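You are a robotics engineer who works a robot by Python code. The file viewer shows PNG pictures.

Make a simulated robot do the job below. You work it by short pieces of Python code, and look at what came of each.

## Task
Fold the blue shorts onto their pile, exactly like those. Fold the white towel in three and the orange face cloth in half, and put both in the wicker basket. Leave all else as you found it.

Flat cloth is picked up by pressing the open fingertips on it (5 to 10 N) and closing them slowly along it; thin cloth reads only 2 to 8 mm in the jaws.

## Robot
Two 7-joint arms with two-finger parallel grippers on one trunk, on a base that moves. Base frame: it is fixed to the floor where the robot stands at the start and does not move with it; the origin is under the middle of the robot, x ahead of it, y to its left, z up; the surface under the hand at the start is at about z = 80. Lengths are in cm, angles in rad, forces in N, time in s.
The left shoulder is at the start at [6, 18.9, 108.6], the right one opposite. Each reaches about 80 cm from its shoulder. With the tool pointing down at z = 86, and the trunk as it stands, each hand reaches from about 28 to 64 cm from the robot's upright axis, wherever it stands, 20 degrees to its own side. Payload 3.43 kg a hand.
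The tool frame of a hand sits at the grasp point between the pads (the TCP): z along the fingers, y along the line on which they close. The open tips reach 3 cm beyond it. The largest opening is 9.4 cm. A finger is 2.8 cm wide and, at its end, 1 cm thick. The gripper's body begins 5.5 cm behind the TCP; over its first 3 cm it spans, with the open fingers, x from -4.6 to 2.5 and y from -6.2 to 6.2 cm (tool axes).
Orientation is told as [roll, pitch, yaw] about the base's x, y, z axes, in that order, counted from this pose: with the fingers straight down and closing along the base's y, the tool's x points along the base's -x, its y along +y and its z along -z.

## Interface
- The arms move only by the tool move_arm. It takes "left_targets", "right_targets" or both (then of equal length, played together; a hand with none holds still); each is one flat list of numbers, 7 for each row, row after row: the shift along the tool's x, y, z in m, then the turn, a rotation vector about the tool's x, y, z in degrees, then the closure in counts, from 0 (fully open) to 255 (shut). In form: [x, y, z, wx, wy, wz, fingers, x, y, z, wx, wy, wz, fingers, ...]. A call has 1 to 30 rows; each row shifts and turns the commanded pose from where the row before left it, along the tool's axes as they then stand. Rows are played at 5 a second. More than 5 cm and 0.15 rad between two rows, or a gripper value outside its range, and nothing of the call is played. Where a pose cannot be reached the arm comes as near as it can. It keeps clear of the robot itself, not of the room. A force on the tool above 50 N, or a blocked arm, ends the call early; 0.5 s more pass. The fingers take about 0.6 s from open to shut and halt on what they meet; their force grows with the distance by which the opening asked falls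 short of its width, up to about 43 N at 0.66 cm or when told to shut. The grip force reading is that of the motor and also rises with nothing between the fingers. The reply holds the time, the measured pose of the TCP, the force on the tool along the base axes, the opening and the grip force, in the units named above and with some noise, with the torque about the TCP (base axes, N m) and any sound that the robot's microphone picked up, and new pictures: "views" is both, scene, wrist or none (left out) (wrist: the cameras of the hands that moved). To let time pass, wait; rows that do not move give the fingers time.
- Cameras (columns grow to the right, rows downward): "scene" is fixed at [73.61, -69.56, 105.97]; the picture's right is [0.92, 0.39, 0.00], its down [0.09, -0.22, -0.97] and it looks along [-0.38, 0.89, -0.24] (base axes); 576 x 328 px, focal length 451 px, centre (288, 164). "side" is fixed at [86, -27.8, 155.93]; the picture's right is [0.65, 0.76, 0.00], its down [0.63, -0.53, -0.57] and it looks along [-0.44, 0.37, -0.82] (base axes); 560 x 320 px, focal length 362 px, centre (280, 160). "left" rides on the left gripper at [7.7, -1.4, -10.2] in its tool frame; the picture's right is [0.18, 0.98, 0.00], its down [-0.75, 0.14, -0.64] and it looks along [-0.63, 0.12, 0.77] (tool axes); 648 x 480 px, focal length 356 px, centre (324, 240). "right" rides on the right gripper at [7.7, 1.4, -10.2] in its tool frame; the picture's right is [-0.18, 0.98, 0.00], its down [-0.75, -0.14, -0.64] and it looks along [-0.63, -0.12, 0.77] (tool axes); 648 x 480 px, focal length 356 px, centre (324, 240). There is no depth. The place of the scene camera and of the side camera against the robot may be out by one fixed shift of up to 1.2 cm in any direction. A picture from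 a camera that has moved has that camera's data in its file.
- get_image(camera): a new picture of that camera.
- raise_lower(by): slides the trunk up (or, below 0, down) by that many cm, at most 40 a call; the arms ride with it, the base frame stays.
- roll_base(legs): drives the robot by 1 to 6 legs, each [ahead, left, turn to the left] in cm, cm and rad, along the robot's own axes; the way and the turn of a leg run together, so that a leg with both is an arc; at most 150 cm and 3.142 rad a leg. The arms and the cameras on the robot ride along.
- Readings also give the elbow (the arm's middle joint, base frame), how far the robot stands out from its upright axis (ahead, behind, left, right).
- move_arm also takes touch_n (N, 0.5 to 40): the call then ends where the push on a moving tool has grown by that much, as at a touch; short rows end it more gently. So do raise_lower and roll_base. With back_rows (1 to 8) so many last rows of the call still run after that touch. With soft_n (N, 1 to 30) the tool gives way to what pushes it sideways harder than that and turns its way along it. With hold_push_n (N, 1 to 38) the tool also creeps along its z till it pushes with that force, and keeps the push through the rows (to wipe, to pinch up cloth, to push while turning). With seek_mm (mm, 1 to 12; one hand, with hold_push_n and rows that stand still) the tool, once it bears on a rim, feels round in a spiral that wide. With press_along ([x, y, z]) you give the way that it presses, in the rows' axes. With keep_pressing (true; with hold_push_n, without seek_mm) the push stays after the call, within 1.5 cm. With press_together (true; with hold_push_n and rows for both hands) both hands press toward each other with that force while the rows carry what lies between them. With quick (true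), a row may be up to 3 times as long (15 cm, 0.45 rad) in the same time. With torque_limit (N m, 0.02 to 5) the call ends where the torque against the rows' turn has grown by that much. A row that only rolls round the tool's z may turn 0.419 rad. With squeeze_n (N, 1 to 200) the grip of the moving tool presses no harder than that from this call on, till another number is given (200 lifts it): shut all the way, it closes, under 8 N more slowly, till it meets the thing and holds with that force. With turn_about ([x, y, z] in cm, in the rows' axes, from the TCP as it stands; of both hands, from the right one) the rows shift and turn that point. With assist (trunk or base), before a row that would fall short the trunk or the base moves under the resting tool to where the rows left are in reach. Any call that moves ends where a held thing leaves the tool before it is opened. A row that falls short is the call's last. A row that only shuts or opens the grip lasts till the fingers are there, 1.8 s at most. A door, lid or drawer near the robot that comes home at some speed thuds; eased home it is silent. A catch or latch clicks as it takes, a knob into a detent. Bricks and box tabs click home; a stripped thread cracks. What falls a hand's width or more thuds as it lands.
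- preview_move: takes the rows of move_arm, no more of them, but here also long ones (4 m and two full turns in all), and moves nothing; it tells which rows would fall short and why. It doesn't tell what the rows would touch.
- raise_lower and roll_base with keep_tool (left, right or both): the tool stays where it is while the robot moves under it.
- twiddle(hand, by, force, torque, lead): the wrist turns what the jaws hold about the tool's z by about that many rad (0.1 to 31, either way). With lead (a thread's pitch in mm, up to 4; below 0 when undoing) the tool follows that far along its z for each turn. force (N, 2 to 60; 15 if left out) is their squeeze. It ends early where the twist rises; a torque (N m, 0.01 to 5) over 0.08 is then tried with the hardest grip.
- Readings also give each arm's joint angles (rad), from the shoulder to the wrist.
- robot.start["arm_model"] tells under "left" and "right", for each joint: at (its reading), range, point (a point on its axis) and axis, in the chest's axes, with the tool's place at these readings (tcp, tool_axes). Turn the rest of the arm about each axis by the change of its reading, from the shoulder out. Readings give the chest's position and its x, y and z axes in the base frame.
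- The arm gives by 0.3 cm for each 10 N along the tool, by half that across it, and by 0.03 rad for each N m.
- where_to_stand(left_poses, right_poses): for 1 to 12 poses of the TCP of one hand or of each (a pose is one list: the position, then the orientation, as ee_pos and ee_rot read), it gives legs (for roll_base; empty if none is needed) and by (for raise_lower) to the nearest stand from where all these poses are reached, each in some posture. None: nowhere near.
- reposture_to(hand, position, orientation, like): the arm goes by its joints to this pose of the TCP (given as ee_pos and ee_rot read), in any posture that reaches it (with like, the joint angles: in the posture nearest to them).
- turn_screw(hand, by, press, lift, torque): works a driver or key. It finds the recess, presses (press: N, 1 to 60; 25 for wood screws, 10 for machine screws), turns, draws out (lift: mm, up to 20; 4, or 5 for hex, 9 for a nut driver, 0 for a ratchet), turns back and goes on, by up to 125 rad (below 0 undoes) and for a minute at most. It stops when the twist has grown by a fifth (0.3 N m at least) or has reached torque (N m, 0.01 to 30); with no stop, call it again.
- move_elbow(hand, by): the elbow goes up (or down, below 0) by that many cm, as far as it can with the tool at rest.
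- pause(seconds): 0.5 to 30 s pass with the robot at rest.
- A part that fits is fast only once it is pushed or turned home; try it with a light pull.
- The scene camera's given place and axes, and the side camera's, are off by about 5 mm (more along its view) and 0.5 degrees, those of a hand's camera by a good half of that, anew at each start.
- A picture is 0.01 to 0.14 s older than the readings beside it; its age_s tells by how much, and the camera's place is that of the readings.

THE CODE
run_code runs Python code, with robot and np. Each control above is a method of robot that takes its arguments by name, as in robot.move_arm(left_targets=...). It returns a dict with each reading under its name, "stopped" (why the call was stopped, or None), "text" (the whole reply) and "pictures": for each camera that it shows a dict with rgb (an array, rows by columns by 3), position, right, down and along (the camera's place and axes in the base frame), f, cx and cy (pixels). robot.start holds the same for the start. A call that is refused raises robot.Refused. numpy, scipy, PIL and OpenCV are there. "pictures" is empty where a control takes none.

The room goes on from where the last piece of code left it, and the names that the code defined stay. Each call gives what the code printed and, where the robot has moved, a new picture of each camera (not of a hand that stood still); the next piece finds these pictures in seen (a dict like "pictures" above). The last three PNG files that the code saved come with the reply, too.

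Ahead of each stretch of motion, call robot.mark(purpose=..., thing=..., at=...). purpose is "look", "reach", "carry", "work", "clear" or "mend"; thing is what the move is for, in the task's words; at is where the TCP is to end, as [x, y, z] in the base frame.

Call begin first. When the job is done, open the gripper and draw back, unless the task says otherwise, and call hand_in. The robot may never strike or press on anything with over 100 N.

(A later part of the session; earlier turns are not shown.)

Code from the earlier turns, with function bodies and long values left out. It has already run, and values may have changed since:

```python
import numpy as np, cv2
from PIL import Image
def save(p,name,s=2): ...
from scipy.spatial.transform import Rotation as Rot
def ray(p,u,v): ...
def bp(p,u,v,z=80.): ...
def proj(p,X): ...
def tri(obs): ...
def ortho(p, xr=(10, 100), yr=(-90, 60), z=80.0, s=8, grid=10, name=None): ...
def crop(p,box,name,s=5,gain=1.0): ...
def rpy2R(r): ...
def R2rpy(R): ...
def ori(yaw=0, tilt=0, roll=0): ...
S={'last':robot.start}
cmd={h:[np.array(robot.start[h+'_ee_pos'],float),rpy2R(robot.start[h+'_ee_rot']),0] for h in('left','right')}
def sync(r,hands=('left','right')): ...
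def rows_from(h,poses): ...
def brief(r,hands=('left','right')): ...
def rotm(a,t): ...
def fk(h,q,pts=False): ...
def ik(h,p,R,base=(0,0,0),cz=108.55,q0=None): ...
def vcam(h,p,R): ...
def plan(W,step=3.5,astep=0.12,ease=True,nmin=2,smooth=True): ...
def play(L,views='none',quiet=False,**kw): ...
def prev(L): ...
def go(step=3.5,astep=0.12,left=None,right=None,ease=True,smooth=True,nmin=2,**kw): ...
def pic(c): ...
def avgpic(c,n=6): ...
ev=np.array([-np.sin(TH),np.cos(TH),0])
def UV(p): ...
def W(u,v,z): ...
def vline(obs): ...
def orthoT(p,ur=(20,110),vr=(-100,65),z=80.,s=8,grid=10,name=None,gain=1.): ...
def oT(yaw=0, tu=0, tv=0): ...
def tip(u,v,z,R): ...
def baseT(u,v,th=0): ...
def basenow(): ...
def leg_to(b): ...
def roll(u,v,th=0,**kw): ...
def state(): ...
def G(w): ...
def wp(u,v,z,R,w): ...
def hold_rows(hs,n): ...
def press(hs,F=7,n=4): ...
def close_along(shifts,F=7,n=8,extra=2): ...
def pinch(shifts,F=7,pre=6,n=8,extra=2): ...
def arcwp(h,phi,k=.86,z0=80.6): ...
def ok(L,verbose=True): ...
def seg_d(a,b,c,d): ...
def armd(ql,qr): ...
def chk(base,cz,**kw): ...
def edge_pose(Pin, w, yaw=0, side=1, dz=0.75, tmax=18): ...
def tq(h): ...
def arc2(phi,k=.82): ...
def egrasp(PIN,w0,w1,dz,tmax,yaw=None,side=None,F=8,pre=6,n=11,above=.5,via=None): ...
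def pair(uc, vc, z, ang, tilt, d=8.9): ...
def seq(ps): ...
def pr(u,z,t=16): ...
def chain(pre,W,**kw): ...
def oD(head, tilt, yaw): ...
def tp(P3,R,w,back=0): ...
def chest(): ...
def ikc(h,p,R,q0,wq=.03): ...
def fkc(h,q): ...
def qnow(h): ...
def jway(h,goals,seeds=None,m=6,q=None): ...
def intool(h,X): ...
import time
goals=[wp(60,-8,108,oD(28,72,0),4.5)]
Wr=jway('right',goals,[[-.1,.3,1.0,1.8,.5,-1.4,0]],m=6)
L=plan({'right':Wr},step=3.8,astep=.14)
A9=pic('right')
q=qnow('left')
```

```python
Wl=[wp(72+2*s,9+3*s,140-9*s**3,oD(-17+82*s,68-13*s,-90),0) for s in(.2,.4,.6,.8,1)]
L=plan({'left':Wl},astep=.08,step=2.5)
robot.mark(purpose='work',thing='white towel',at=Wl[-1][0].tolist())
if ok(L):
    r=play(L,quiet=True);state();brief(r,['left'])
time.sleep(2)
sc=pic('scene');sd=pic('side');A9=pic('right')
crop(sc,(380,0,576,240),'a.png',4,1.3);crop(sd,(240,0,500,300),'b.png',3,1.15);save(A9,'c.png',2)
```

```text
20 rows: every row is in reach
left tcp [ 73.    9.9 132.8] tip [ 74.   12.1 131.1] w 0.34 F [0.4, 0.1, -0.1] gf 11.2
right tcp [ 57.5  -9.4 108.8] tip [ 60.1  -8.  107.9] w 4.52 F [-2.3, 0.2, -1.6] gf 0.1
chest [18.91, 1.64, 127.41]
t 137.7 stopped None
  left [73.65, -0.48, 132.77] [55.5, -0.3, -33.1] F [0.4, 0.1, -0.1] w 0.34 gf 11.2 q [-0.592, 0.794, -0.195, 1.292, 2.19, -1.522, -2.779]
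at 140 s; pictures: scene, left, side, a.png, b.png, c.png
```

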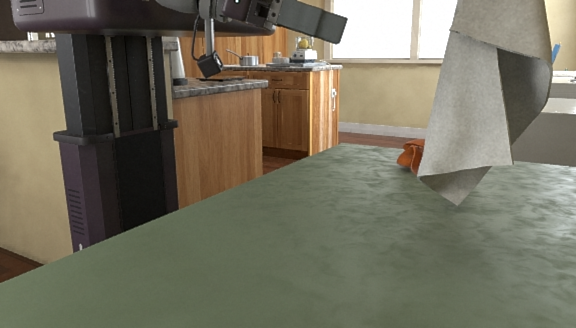

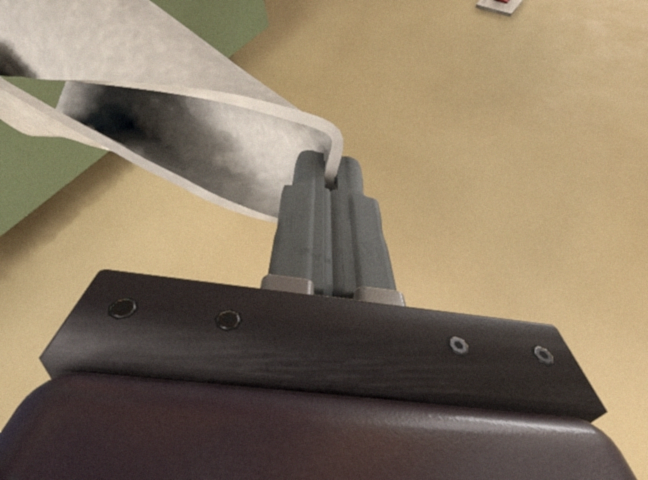

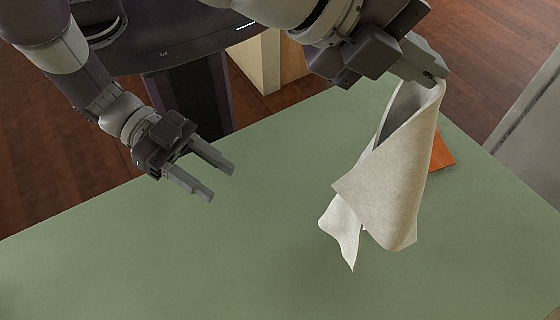

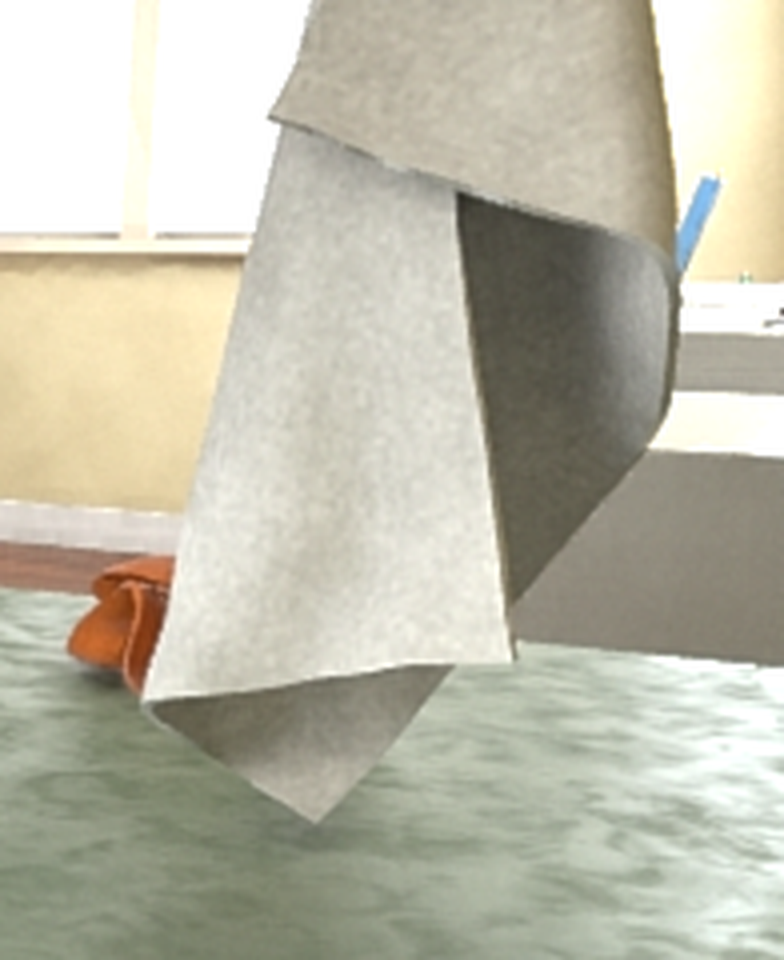

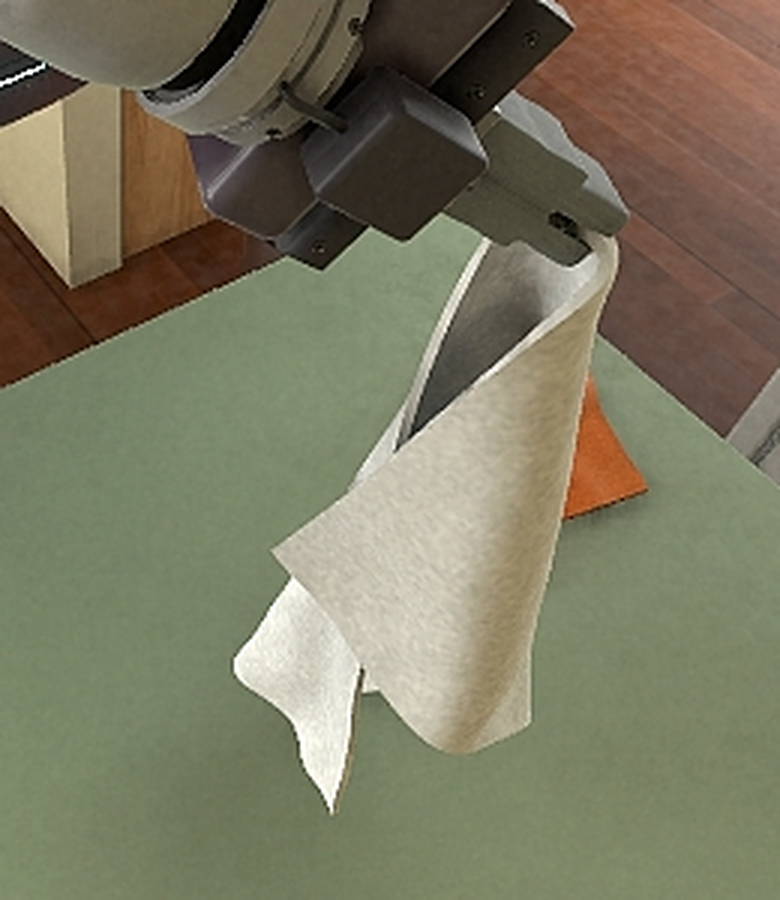

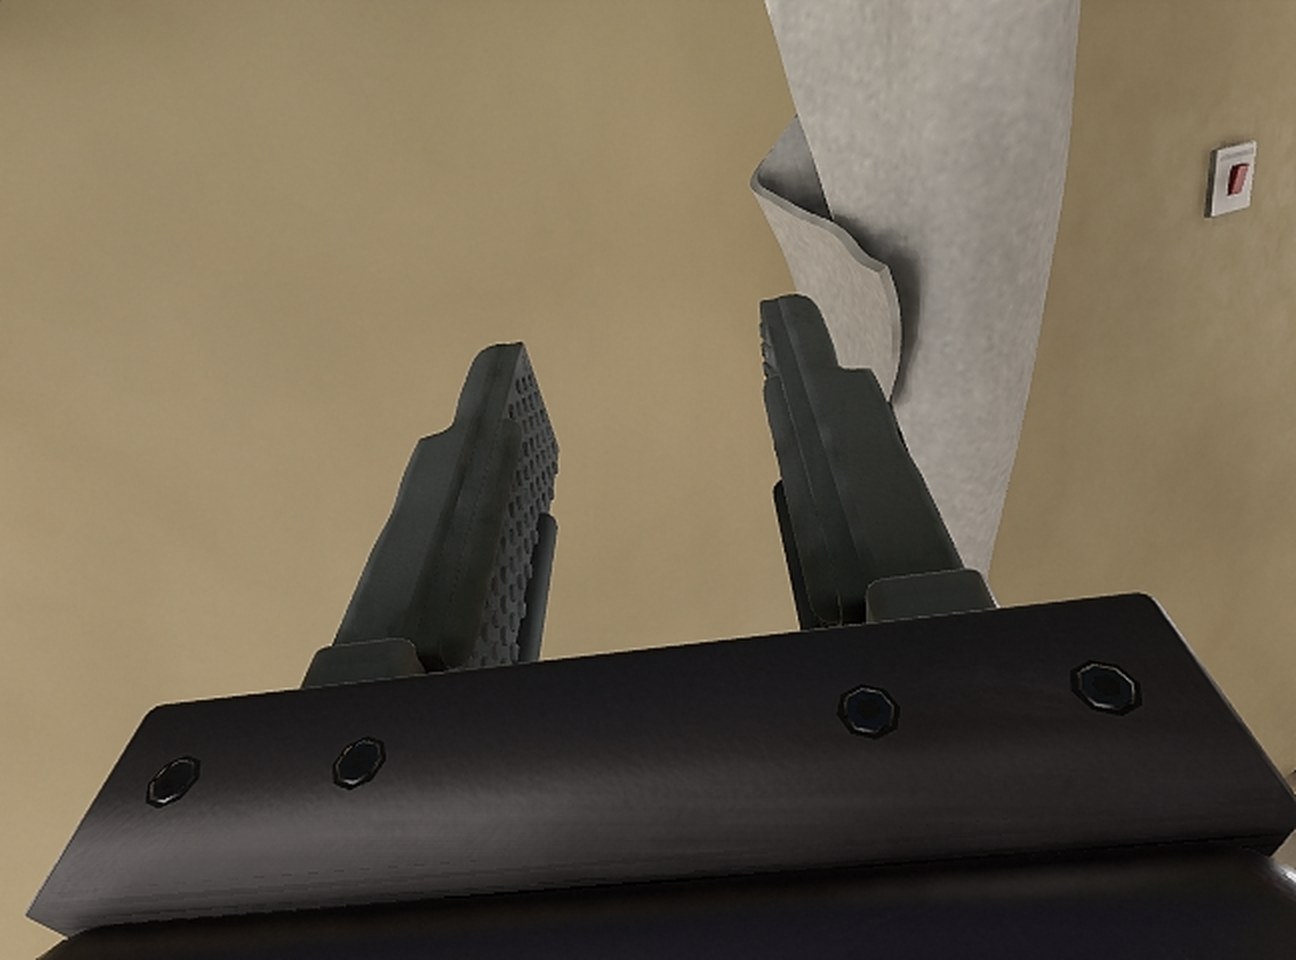

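```python
XC,e=tri([(sc,380+269/4,117/4),(sd,240+273/3,549/3),(A9,886/2,268/2)]);print('C',UV(XC),e)
X,e=tri([(sc,380+515/4,660/4),(sd,240+333/3,815/3)]);print('B',UV(X),e)
print('D',[UV(np.array(sc['position'])+ray(sc,459,206)*t).tolist() for t in(66,70,74,78)])
def curve3d(pa,A,pb,B):
    # A,B: polylines of one edge in two pictures
    B=np.array(B,float);Bd=np.concatenate([np.linspace(B[i],B[i+1],40) for i in range(len(B)-1)]);out=[]
    for a in A:
        best=min(((np.abs(tri([(pa,*a),(pb,*b)])[1]).sum(),tuple(b)) for b in Bd))
        out.append((UV(tri([(pa,*a),(pb,*best[1])])[0]).tolist(),round(float(best[0]),1)))
    return out
s2=lambda u,v:(240+u/3,v/3);c2=lambda u,v:(380+u/4,v/4)
print('CD',curve3d(sd,[s2(273,549),s2(295,580),s2(325,618),s2(360,667),s2(400,715)],sc,[c2(269,117),c2(340,145),c2(460,190),c2(600,230),c2(660,258)]))
print('AC',curve3d(sd,[s2(273,549),s2(310,520),s2(350,490)],sc,[c2(269,117),c2(297,60),c2(312,0),c2(330,-80)]))
ims=[]
for i in range(4):
    time.sleep(.35);p=pic('right');ims.append(p['rgb'][60:220,360:500])
Image.fromarray(np.hstack(ims)).resize((1680,480),Image.LANCZOS).save('a.png')
```

```text
C [ 68.8   6.3 108.7] [[1.0, 0.5], [-0.8, 0.4], [2.1, 1.2]]
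B [78.   6.5 91.3] [[0.6, 0.2], [-0.3, -0.4]]
D [[72.0, 8.0, 84.0], [71.3, 12.0, 82.6], [70.7, 16.1, 81.3], [70.0, 20.1, 80.0]]
CD [([68.8, 6.5, 108.7], 0.0), ([70.5, 6.7, 108.0], 0.1), ([72.7, 7.0, 107.2], 0.3), ([75.5, 7.2, 106.2], 0.0), ([78.4, 7.6, 105.3], 0.3)]
AC [([69.5, 5.7, 110.4], 0.4), ([69.1, 8.2, 110.6], 2.2), ([68.6, 10.9, 110.7], 4.6)]
at 140 s; pictures: a.png
```

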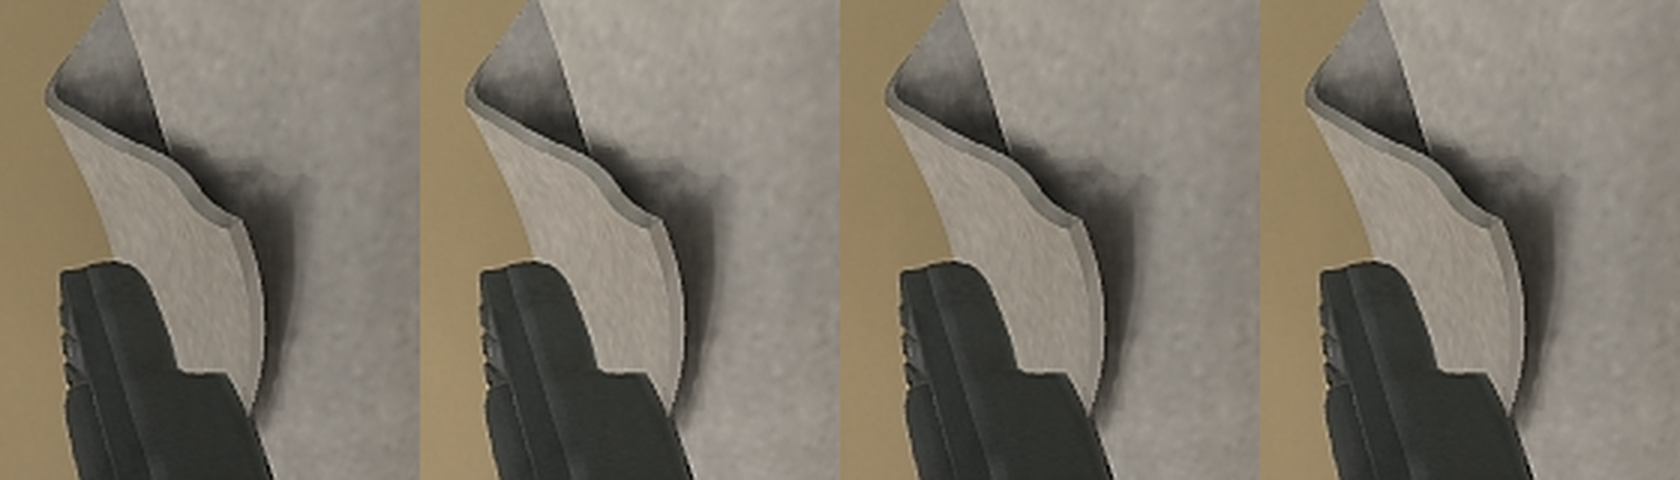

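```python
def unit(a): a=np.array(a,float);return a/np.linalg.norm(a)
def Wd(u,v,z): return unit(W(u,v,z))
nC=Wd(.94,.1,-.33);mC=Wd(.22,.24,.94);mC=unit(mC-nC*(mC@nC));inn=np.cross(mC,nC)
zC=nC*np.cos(np.radians(22))+mC*np.sin(np.radians(22))
RC=np.stack([np.cross(inn,zC),inn,zC],1);print(UV(RC[:,0]*10),UV(inn*10),UV(zC*10))
TC=XC+3.1*nC+2.3*mC-0.5*inn
sync(S['last'])
goal=tp(TC,RC,3.6,7.5)
print(ikc('right',goal[0],goal[1],qnow('right')),ikc('right',*tp(TC,RC,3.6)[:2],qnow('right')))
L=plan({'right':[goal]},step=2.8,astep=.12)
robot.mark(purpose='reach',thing='white towel',at=tp(TC,RC,3.6)[0].tolist())
if ok(L):
    r=play(L,quiet=True);state();brief(r,['right'])
    A9=pic('right');sc=pic('scene');sd=pic('side');save(A9,'a.png',2)
```

```text
[ 0.8 -1.9 -9.8] [-1.7  9.6 -2.1] [9.8 1.9 0.4]
(array([-0.73175159,  0.6239958 ,  1.00195493,  1.68710924,  0.53950239,
       -1.75891553, -0.11951465]), np.float64(0.00012379574920802735)) (array([-0.60709607,  0.72942125,  0.82735983,  1.56738954,  0.40456526,
       -1.59526068, -0.21420298]), np.float64(9.867104556566668e-05))
7 rows: every row is in reach
left tcp [ 73.   10.  132.8] tip [ 74.1  12.2 131.1] w 0.34 F [0.4, 0.1, 0.0] gf 11.6
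right tcp [ 62.1   4.9 109.6] tip [ 65.    5.4 109.7] w 3.57 F [-3.5, -0.1, -1.8] gf 0.1
chest [18.9, 1.72, 127.4]
t 142.3 stopped None
  right [62.16, -3.92, 109.59] [-101.7, -77.9, 104.2] F [-3.5, -0.1, -1.8] w 3.57 gf 0.1 q [-0.735, 0.613, 1.014, 1.682, 0.539, -1.759, -0.12]
at 143 s; pictures: scene, right, side, a.png
```

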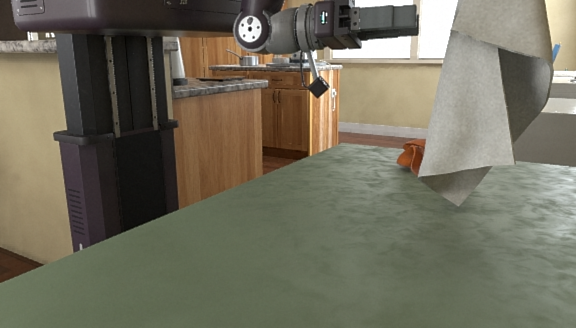

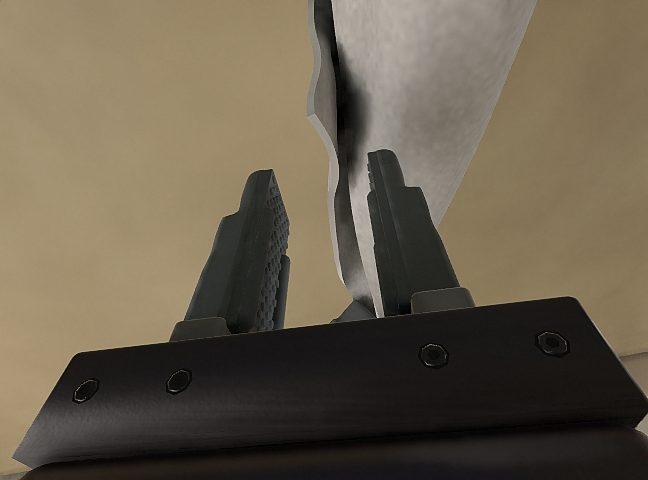

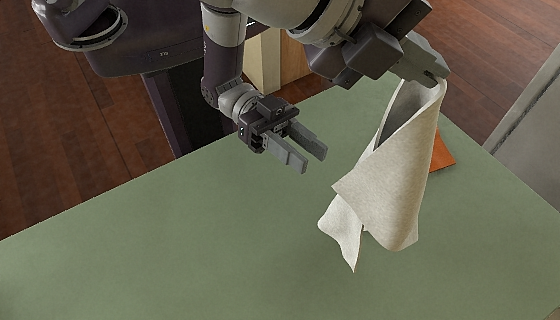

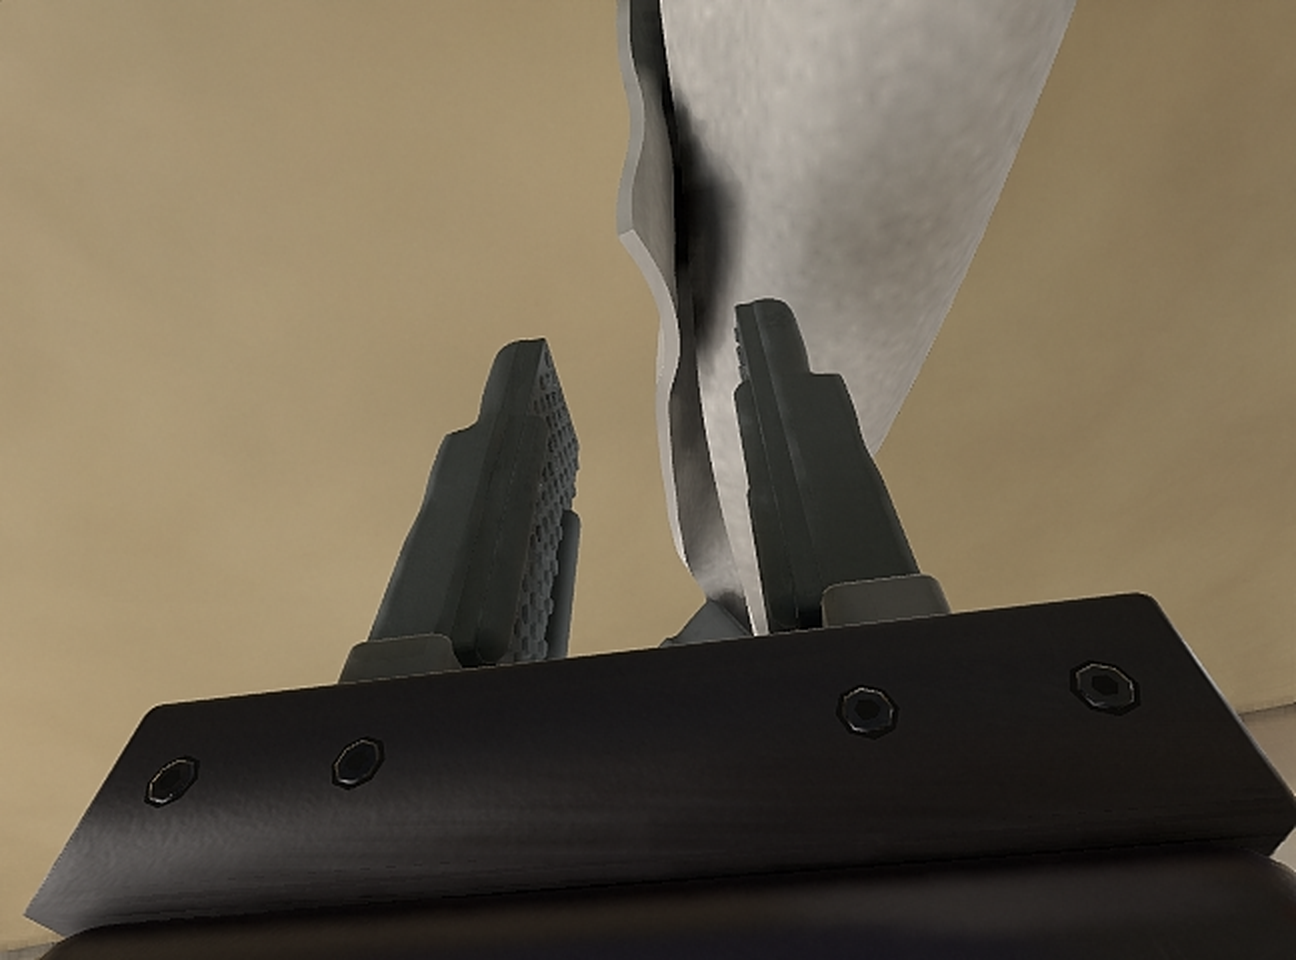

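```python
X,e=tri([(A9,313.5,117),(sc,380+269/4,117/4),(sd,240+273/3,549/3)]);c=intool('right',X);print(UV(X),e,c)
sync(S['last']);p,R,g=cmd['right']
d=np.array([0,float(np.clip(c[1]-0.8,-.6,.6)),float(c[2])+0.4]);print(d)
L=plan({'right':[(p+R@[0,d[1],3],R,g),(p+R@d,R,g)]},step=1.8)
q=L['right'][-1][0]
L['right']+=[(q+R@[0,1.0*s,0],R,g+(255-g)*s) for s in(.33,.66,1,1,1)]
if ok(L): r=play(L,quiet=True);state();print(r['stopped'])
```

```text
[ 68.9   6.  108.7] [[7.7, 6.5], [1.2, 0.7], [-2.1, 1.9]] [1.18 0.11 6.82]
[ 0.   -0.6   7.22]
11 rows: every row is in reach
left tcp [ 73.   10.  132.8] tip [ 74.   12.3 131.1] w 0.34 F [0.5, 0.0, -0.5] gf 11.3
right tcp [ 69.1   6.6 109.8] tip [ 72.1   7.2 109.9] w 0.65 F [-3.1, -0.4, -1.4] gf 21.3
chest [18.93, 1.72, 127.4]
None
at 145 s; pictures: scene, right, side
```

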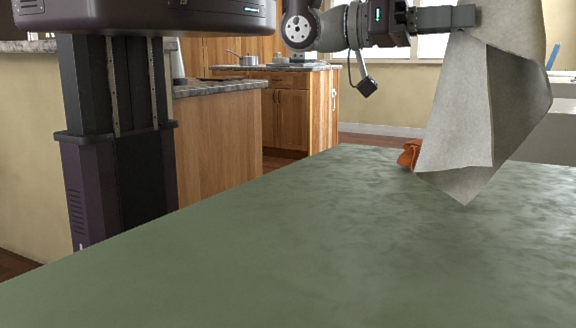

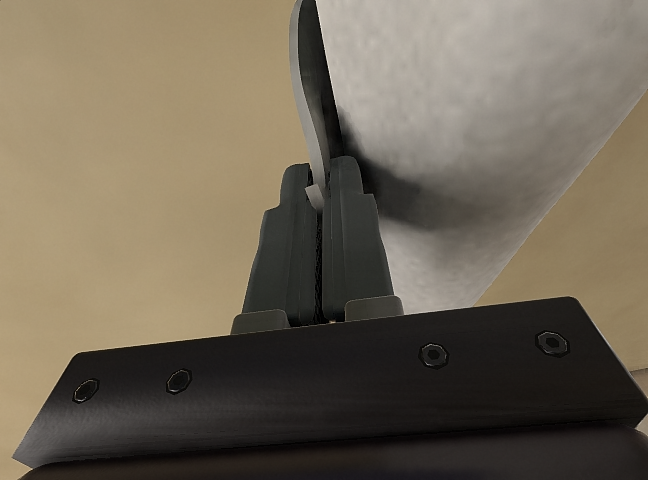

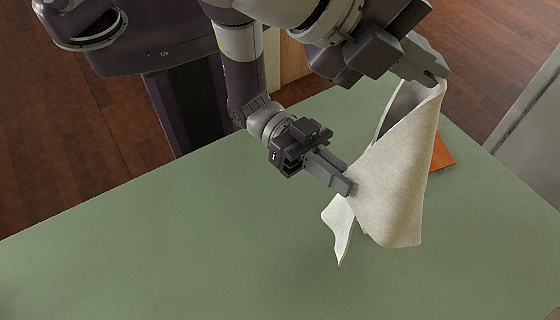

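```python
def Ry(a): return Rot.from_euler('y',a,degrees=True).as_matrix()
AL={'left':38,'right':22}
def hold(u,z,t,vc=5,d=11.1,al=AL):
    return {'left':wp(u,vc+d,z,oT(-90,t)@Ry(-al['left']),0),'right':wp(u,vc-d,z,oT(90,t)@Ry(-al['right']),0)}
def slerp(A,B,s): return A@Rot.from_rotvec(s*Rot.from_matrix(A.T@B).as_rotvec()).as_matrix()
def tipof(p): return p[0]+3*p[1][:,2]
def to_hold(H,n=6):
    l0,r0=tipof(cmd['left']),tipof(cmd['right']);l1,r1=tipof(H['left']),tipof(H['right'])
    d0,d1=r0-l0,r1-l1;out={'left':[],'right':[]}
    for s in np.arange(1,n+1)/n:
        l=l0+(l1-l0)*s;dist=np.linalg.norm(d0)*(1-s)+np.linalg.norm(d1)*s-2.0*np.sin(np.pi*s)
        rr=l+unit(unit(d0)*(1-s)+unit(d1)*s)*dist
        out['left'].append(tp(l,slerp(cmd['left'][1],H['left'][1],s),0));out['right'].append(tp(rr,slerp(cmd['right'][1],H['right'][1],s),0))
    return out
sync(S['last']);brief(S['last'])
for u,z,t in((72,128,60),(74,127,70),(74,126,50)):
    ok(plan(to_hold(hold(u,z,t)),step=2.5,astep=.1))
```

```text
t 145.1 stopped None
  left [73.67, -0.36, 132.76] [55.4, -0.3, -33.1] F [0.5, 0.0, -0.5] w 0.34 gf 11.3 q [-0.592, 0.792, -0.195, 1.295, 2.192, -1.52, -2.779]
  right [69.36, -3.18, 109.77] [-101.8, -78.0, 104.3] F [-3.1, -0.4, -1.4] w 0.65 gf 21.3 q [-0.627, 0.696, 0.888, 1.527, 0.422, -1.588, -0.218]
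19 rows: every row is in reach
20 rows: every row is in reach
19 rows: every row is in reach
at 148 s; pictures: scene, right, side
```

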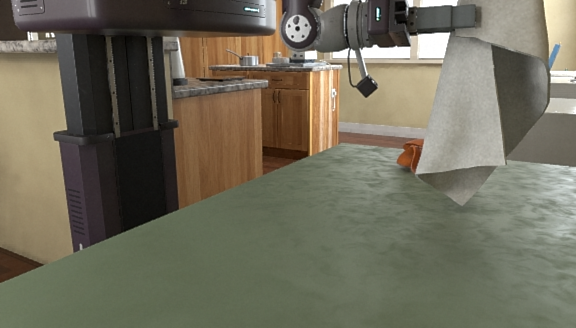

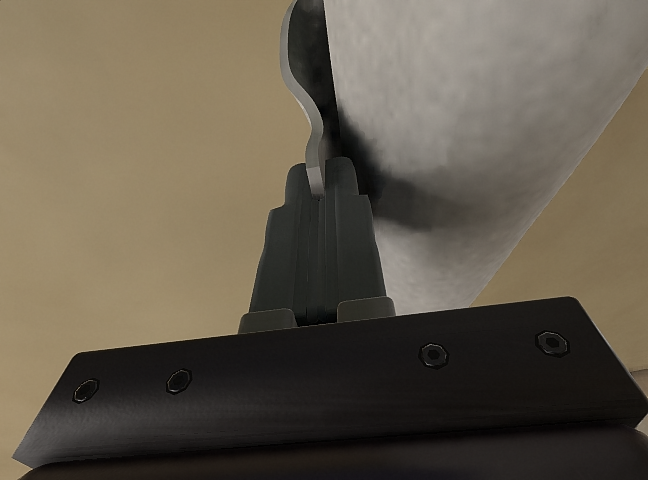

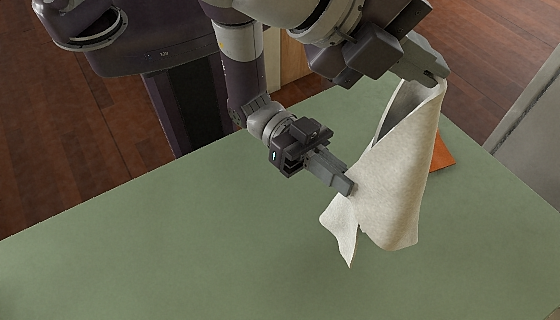

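```python
L=plan(to_hold(hold(75,127,55)),step=2.2,astep=.09)
robot.mark(purpose='work',thing='white towel',at=L['right'][-1][0].tolist())
if ok(L): r=play(L,quiet=True);state();brief(r)
time.sleep(1.5);sc=pic('scene');sd=pic('side');save(sc,'a.png',2);save(sd,'b.png',2)
```

```text
21 rows: every row is in reach
left tcp [ 73.1  17.9 128.4] tip [ 75.  16. 127.] w 0.34 F [0.6, -0.3, 0.3] gf 11.6
right tcp [ 72.8  -7.2 128.6] tip [ 75.   -6.1 127. ] w 0.3 F [-1.9, 0.1, -2.1] gf 42.7
chest [18.9, 1.77, 127.17]
t 153.7 stopped None
  left [74.86, 7.38, 128.36] [60.6, -20.8, -130.2] F [0.6, -0.3, 0.3] w 0.34 gf 11.6 q [0.216, 0.346, 0.063, 1.986, -1.485, -0.819, -0.293]
  right [71.03, -17.4, 128.59] [-56.8, -12.4, 100.2] F [-1.9, 0.1, -2.1] w 0.3 gf 42.7 q [-0.003, 0.12, 0.284, 1.944, -1.199, -0.424, -0.412]
at 154 s; pictures: scene, right, left, side, a.png, b.png
```

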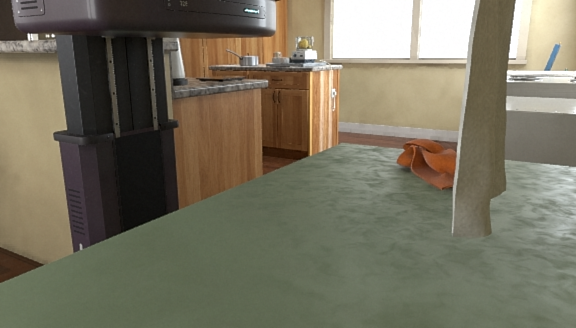

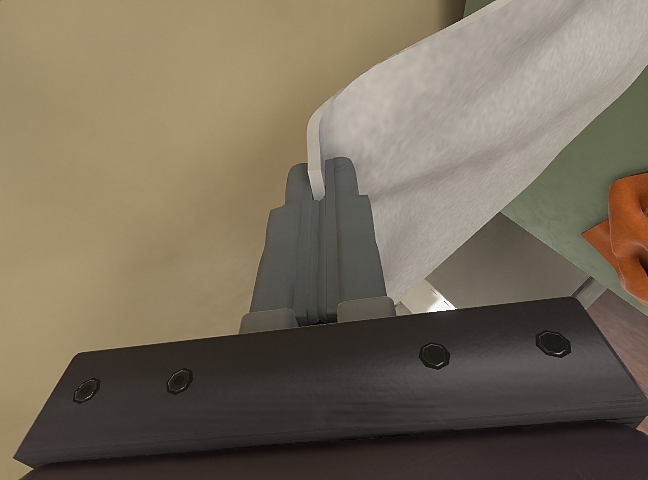

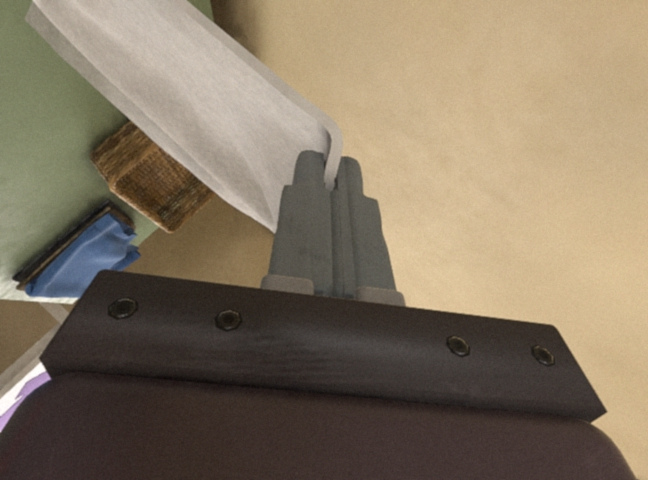

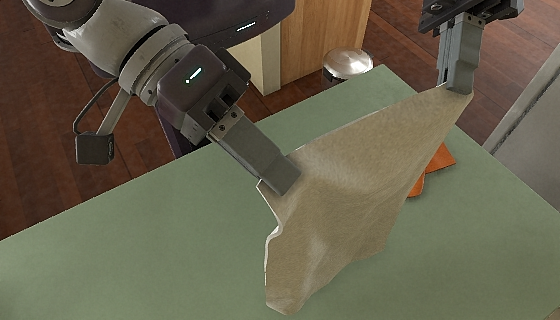

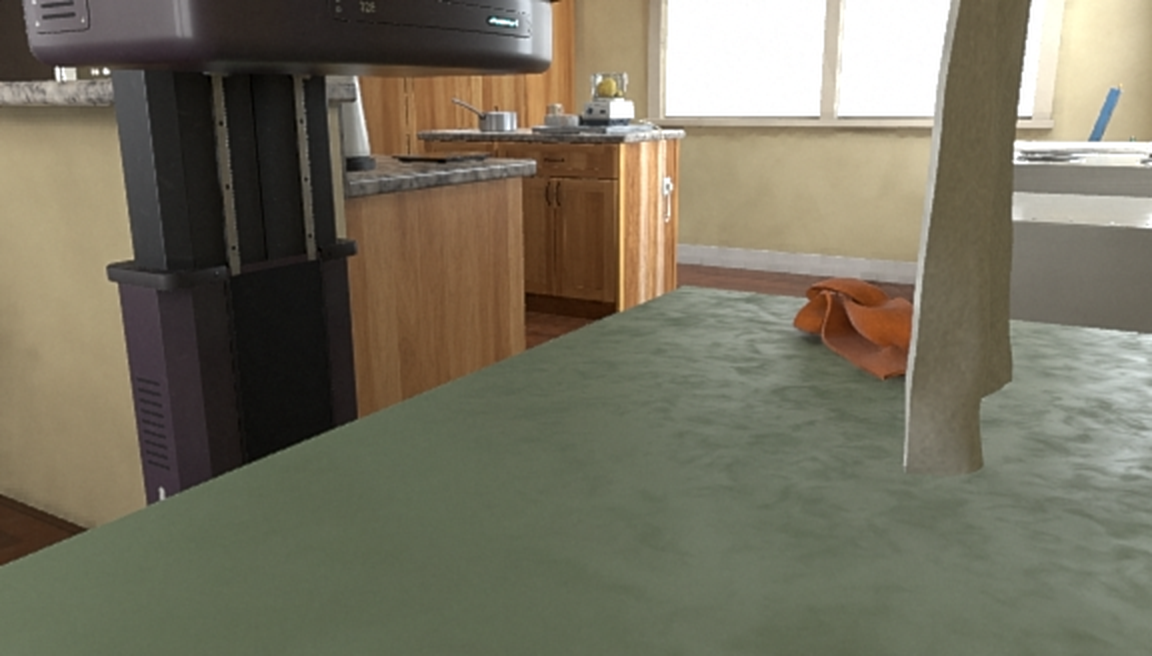

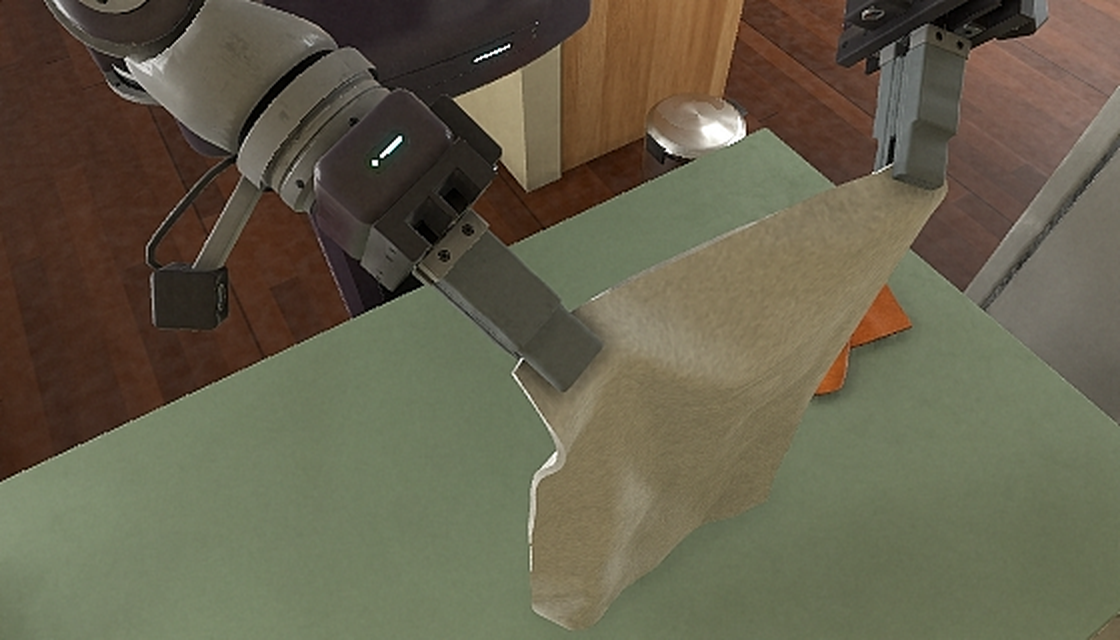

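```python
sc=pic('scene');sd=pic('side');crop(sd,(250,150,410,320),'a.png',6,1.3);crop(sc,(430,150,530,250),'b.png',8,1.5)
X,e=tri([(sc,452,234),(sd,267,303)]);print('D',UV(X),e)
X,e=tri([(sc,506,191),(sd,385,250)]);print('B',UV(X),e)
X,e=tri([(sc,491,235),(sd,290,315)]);print('bulge',UV(X),e)
```

```text
D [73.9 -8.5 86.1] [[-2.8, -1.0], [1.0, 1.4]]
B [77.2 17.5 84.6] [[-0.2, -0.0], [0.1, 0.1]]
bulge [77.7 -6.  85.9] [[-1.9, -0.6], [0.6, 1.0]]
at 154 s; pictures: a.png, b.png
```

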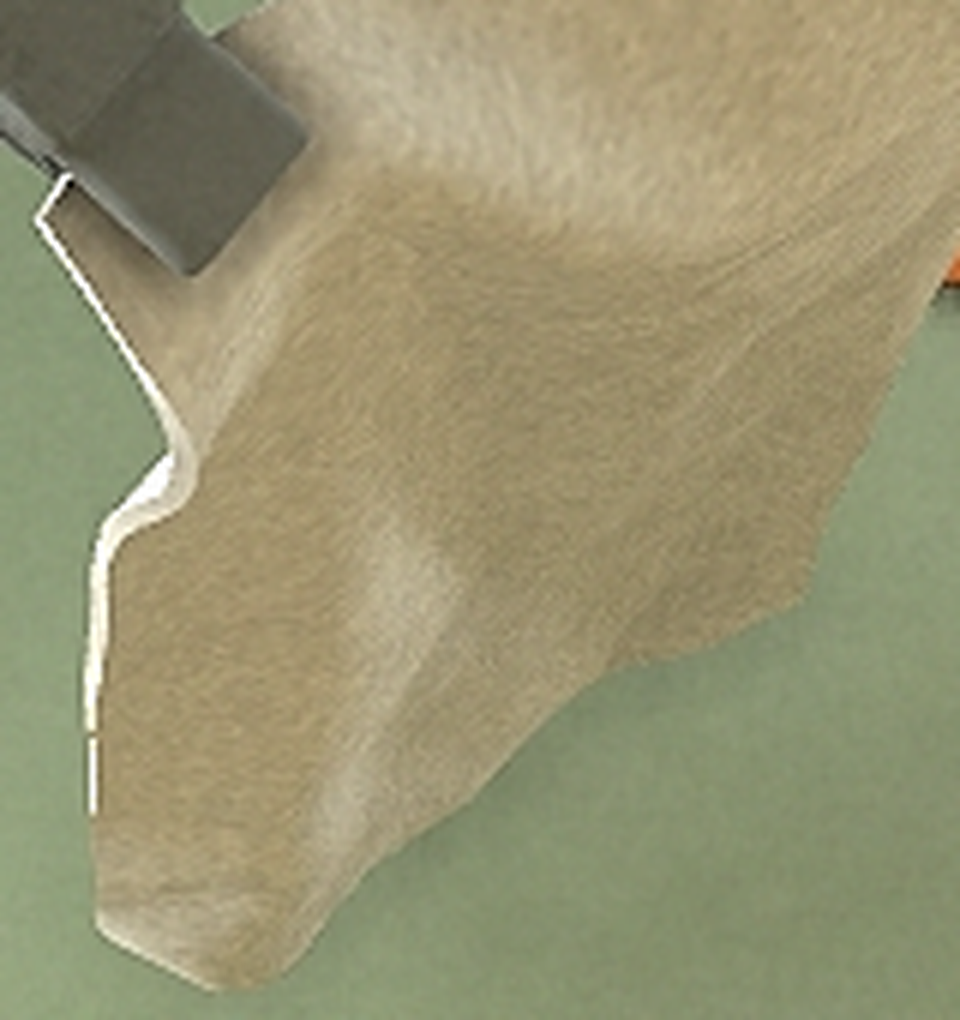

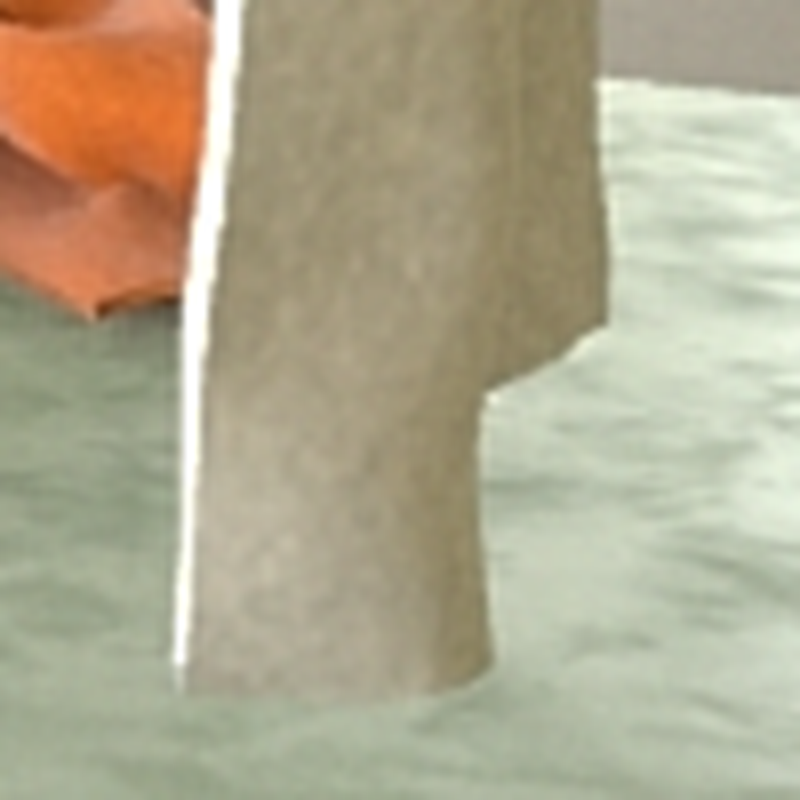

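```python
sync(S['last']);AL2={'left':28,'right':18}
def hd(u,z,t,al=AL2): return hold(u,z,t,vc=2,d=11.1,al=al)
lay=[hd(80,124.5,55,{'left':34,'right':20}),hd(77.5,120.8,55),hd(70.5,118.5,52),hd(56,105,42),hd(44.5,92.5,15)]
back=[hd(50,90.5,-8),hd(56,86,-20),hd(58.3,82.2,-25)]
ok(plan(seq(lay+back),step=3.5))
ok(plan(seq(lay),step=2.4))
```

```text
24 rows: left hand would fall short: row 15 (row 15: the arm would meet the robot's body; short by 1.6 cm and 0.052 rad; another posture of the arm reaches the last pose; with assist the robot looks for a place from which the rows are in reach)
24 rows: every row is in reach
at 154 s; pictures: scene, side
```

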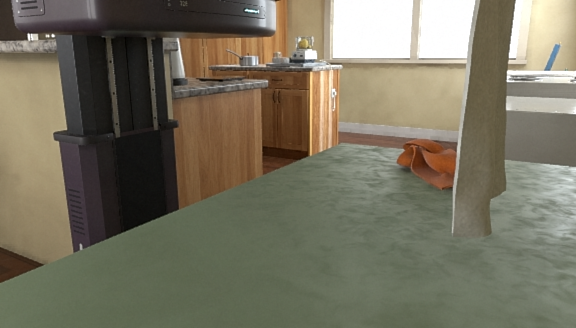

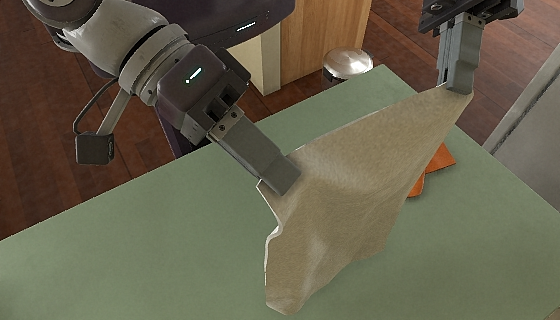

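```python
lay=[hd(80,124.5,55,{'left':34,'right':20}),hd(77.5,120.8,53),hd(70.5,118.5,47),hd(56,105,28),hd(44.5,92.5,4)]
a=ok(plan(seq(lay+back),step=3.0))
L=plan(seq(lay),step=2.3)
robot.mark(purpose='work',thing='white towel',at=back[-1]['right'][0].tolist())
if ok(L) and a:
    r=play(L,quiet=True);state();brief(r)
    sd=avgpic('side',2);sc=avgpic('scene',2)
    orthoT(sd,vr=(-25,30),ur=(35,85),z=80.4,s=17,name='a.png',gain=1.2,grid=5);crop(sc,(200,100,576,328),'b.png',3,1.4)
```

```text
26 rows: every row is in reach
25 rows: every row is in reach
left tcp [44.2 14.4 95.2] tip [44.4 13.  92.5] w 0.34 F [0.6, -0.1, 0.1] gf 11.5
right tcp [ 44.3 -10.   95.4] tip [44.5 -9.1 92.5] w 0.3 F [-0.5, -0.2, -0.6] gf 42.9
chest [18.85, 1.74, 127.15]
t 160.1 stopped None
  left [45.79, 8.04, 95.18] [4.7, -28.0, -100.4] F [0.6, -0.1, 0.1] w 0.34 gf 11.5 q [0.065, 0.653, 0.724, 2.176, -0.881, -0.66, -0.864]
  right [42.44, -16.17, 95.35] [-4.4, -17.7, 83.5] F [-0.5, -0.2, -0.6] w 0.3 gf 42.9 q [0.075, 0.393, 0.958, 2.046, -0.838, -0.431, -0.88]
at 160 s; pictures: scene, right, left, side, a.png, b.png
```

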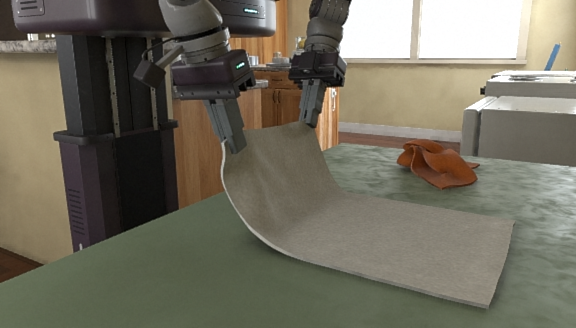

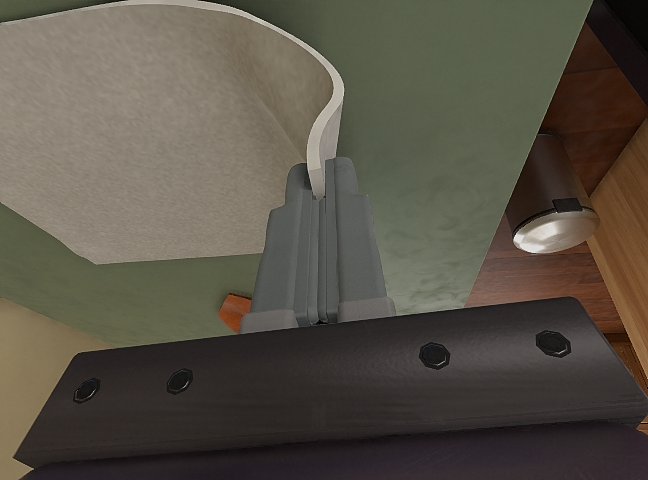

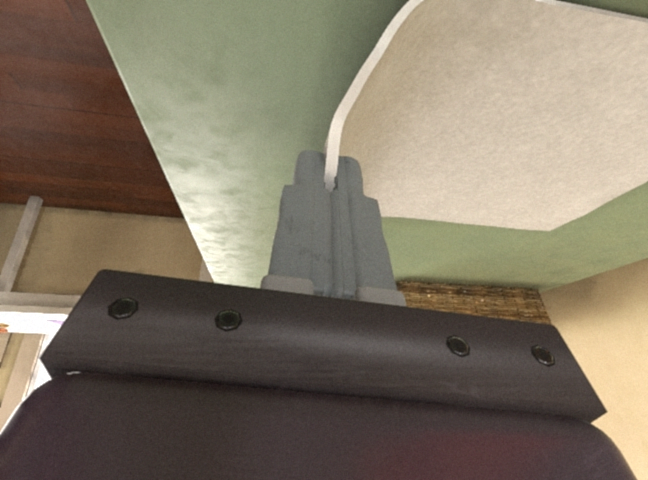

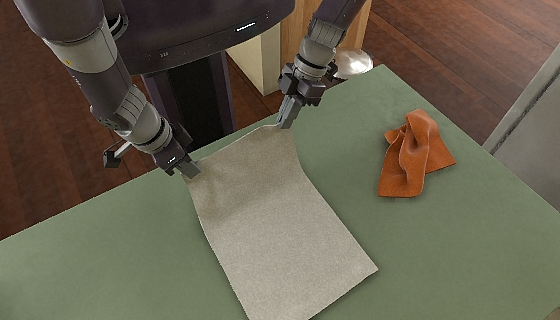

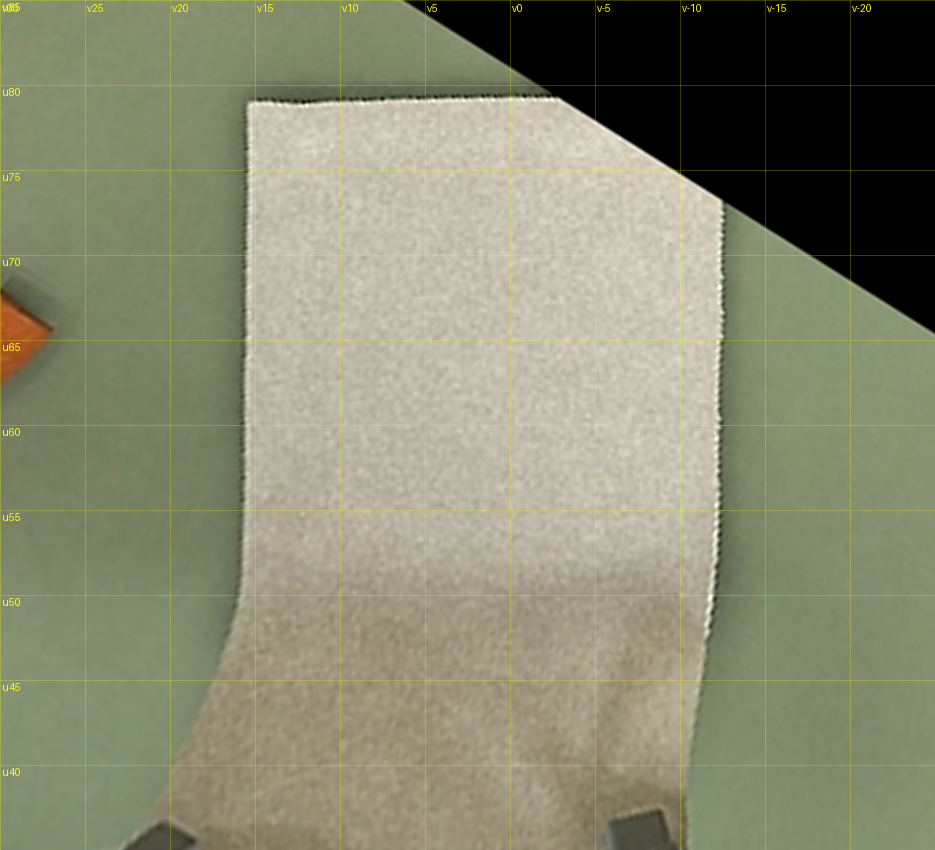

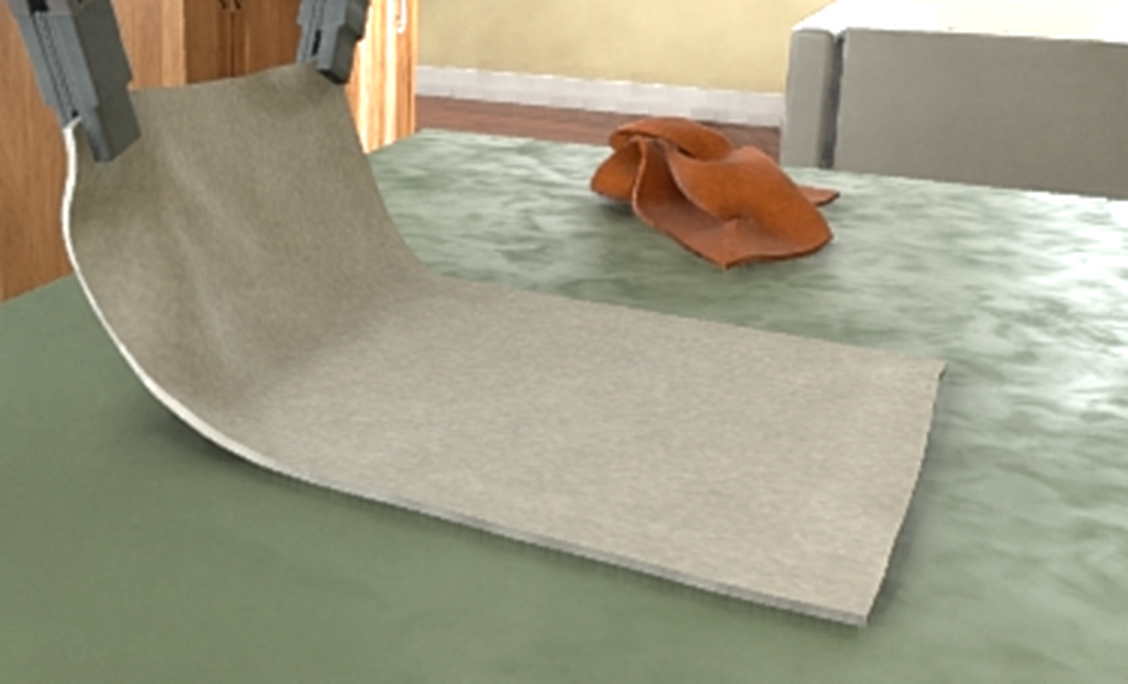

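```python
def bpv(p,u,v,vv):
    d=ray(p,u,v);o=np.array(p['position']);return o+d*(vv-o@ev)/(d@ev)
E=[(864,621),(600,555),(400,503),(280,472),(220,440),(150,385),(100,318),(72,260),(64,215),(73,170),(67,130)]
c0=bp(sc,200+864/3,100+621/3,80.3);print(UV(c0),UV(bp(sc,200+944/3,100+365/3,80.5)))
for vv in(-12.3,-13):
    Xs=np.array([bpv(sc,200+a/3,100+b/3,vv) for a,b in E]);print([UV(x).tolist() for x in Xs],np.linalg.norm(np.diff(Xs,axis=0),axis=1).sum())
A9=pic('right');B9=pic('left');print('hand cams far corners',UV(bp(A9,96,264,80.5)),UV(bp(B9,550,231,80.5)))
```

```text
[ 79.  -12.2  80.3] [79.1 15.3 80.5]
[[79.0, -12.3, 80.4], [69.8, -12.3, 80.2], [61.5, -12.3, 80.2], [55.8, -12.3, 80.2], [52.7, -12.3, 80.9], [49.0, -12.3, 82.7], [46.3, -12.3, 85.4], [44.7, -12.3, 88.0], [44.4, -12.3, 90.0], [45.0, -12.3, 92.2], [44.7, -12.3, 94.0]] 43.505053628313846
[[79.1, -13.0, 80.8], [70.0, -13.0, 80.6], [61.8, -13.0, 80.6], [56.2, -13.0, 80.6], [53.2, -13.0, 81.3], [49.5, -13.0, 83.1], [46.8, -13.0, 85.7], [45.3, -13.0, 88.2], [45.0, -13.0, 90.3], [45.6, -13.0, 92.4], [45.3, -13.0, 94.2]] 42.84580489808706
hand cams far corners [80.  15.7 80.5] [ 80.2 -13.8  80.5]
at 160 s; pictures: none, as the robot has not moved
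```

```python
sync(S['last'])
def hd(u,z,t,al=AL2): return hold(u,z,t,vc=1.8,d=11.2,al=al)
for tt in(-35,-28,-22):
    back=[hd(51,91,-8),hd(57.5,87,tt*.8),hd(60.7,82.4,tt)]
    L=plan(seq(back),step=2.0)
    if ok(L): break
print(tt)
r=play(L,quiet=True);state()
sd=avgpic('side',2);sc=avgpic('scene',2)
orthoT(sd,vr=(-25,30),ur=(35,85),z=80.6,s=15,name='a.png',gain=1.2,grid=5);crop(sc,(200,100,576,328),'b.png',3,1.4)
```

```text
13 rows: every row is in reach
-35
left tcp [62.3 14.4 84.6] tip [60.8 13.  82.4] w 0.34 F [1.2, 0.1, -0.7] gf 12.1
right tcp [ 62.3 -10.3  84.7] tip [60.7 -9.4 82.3] w 0.3 F [-1.1, 0.7, 0.0] gf 42.7
chest [19.03, 1.72, 127.14]
at 164 s; pictures: scene, right, left, side, a.png, b.png
```

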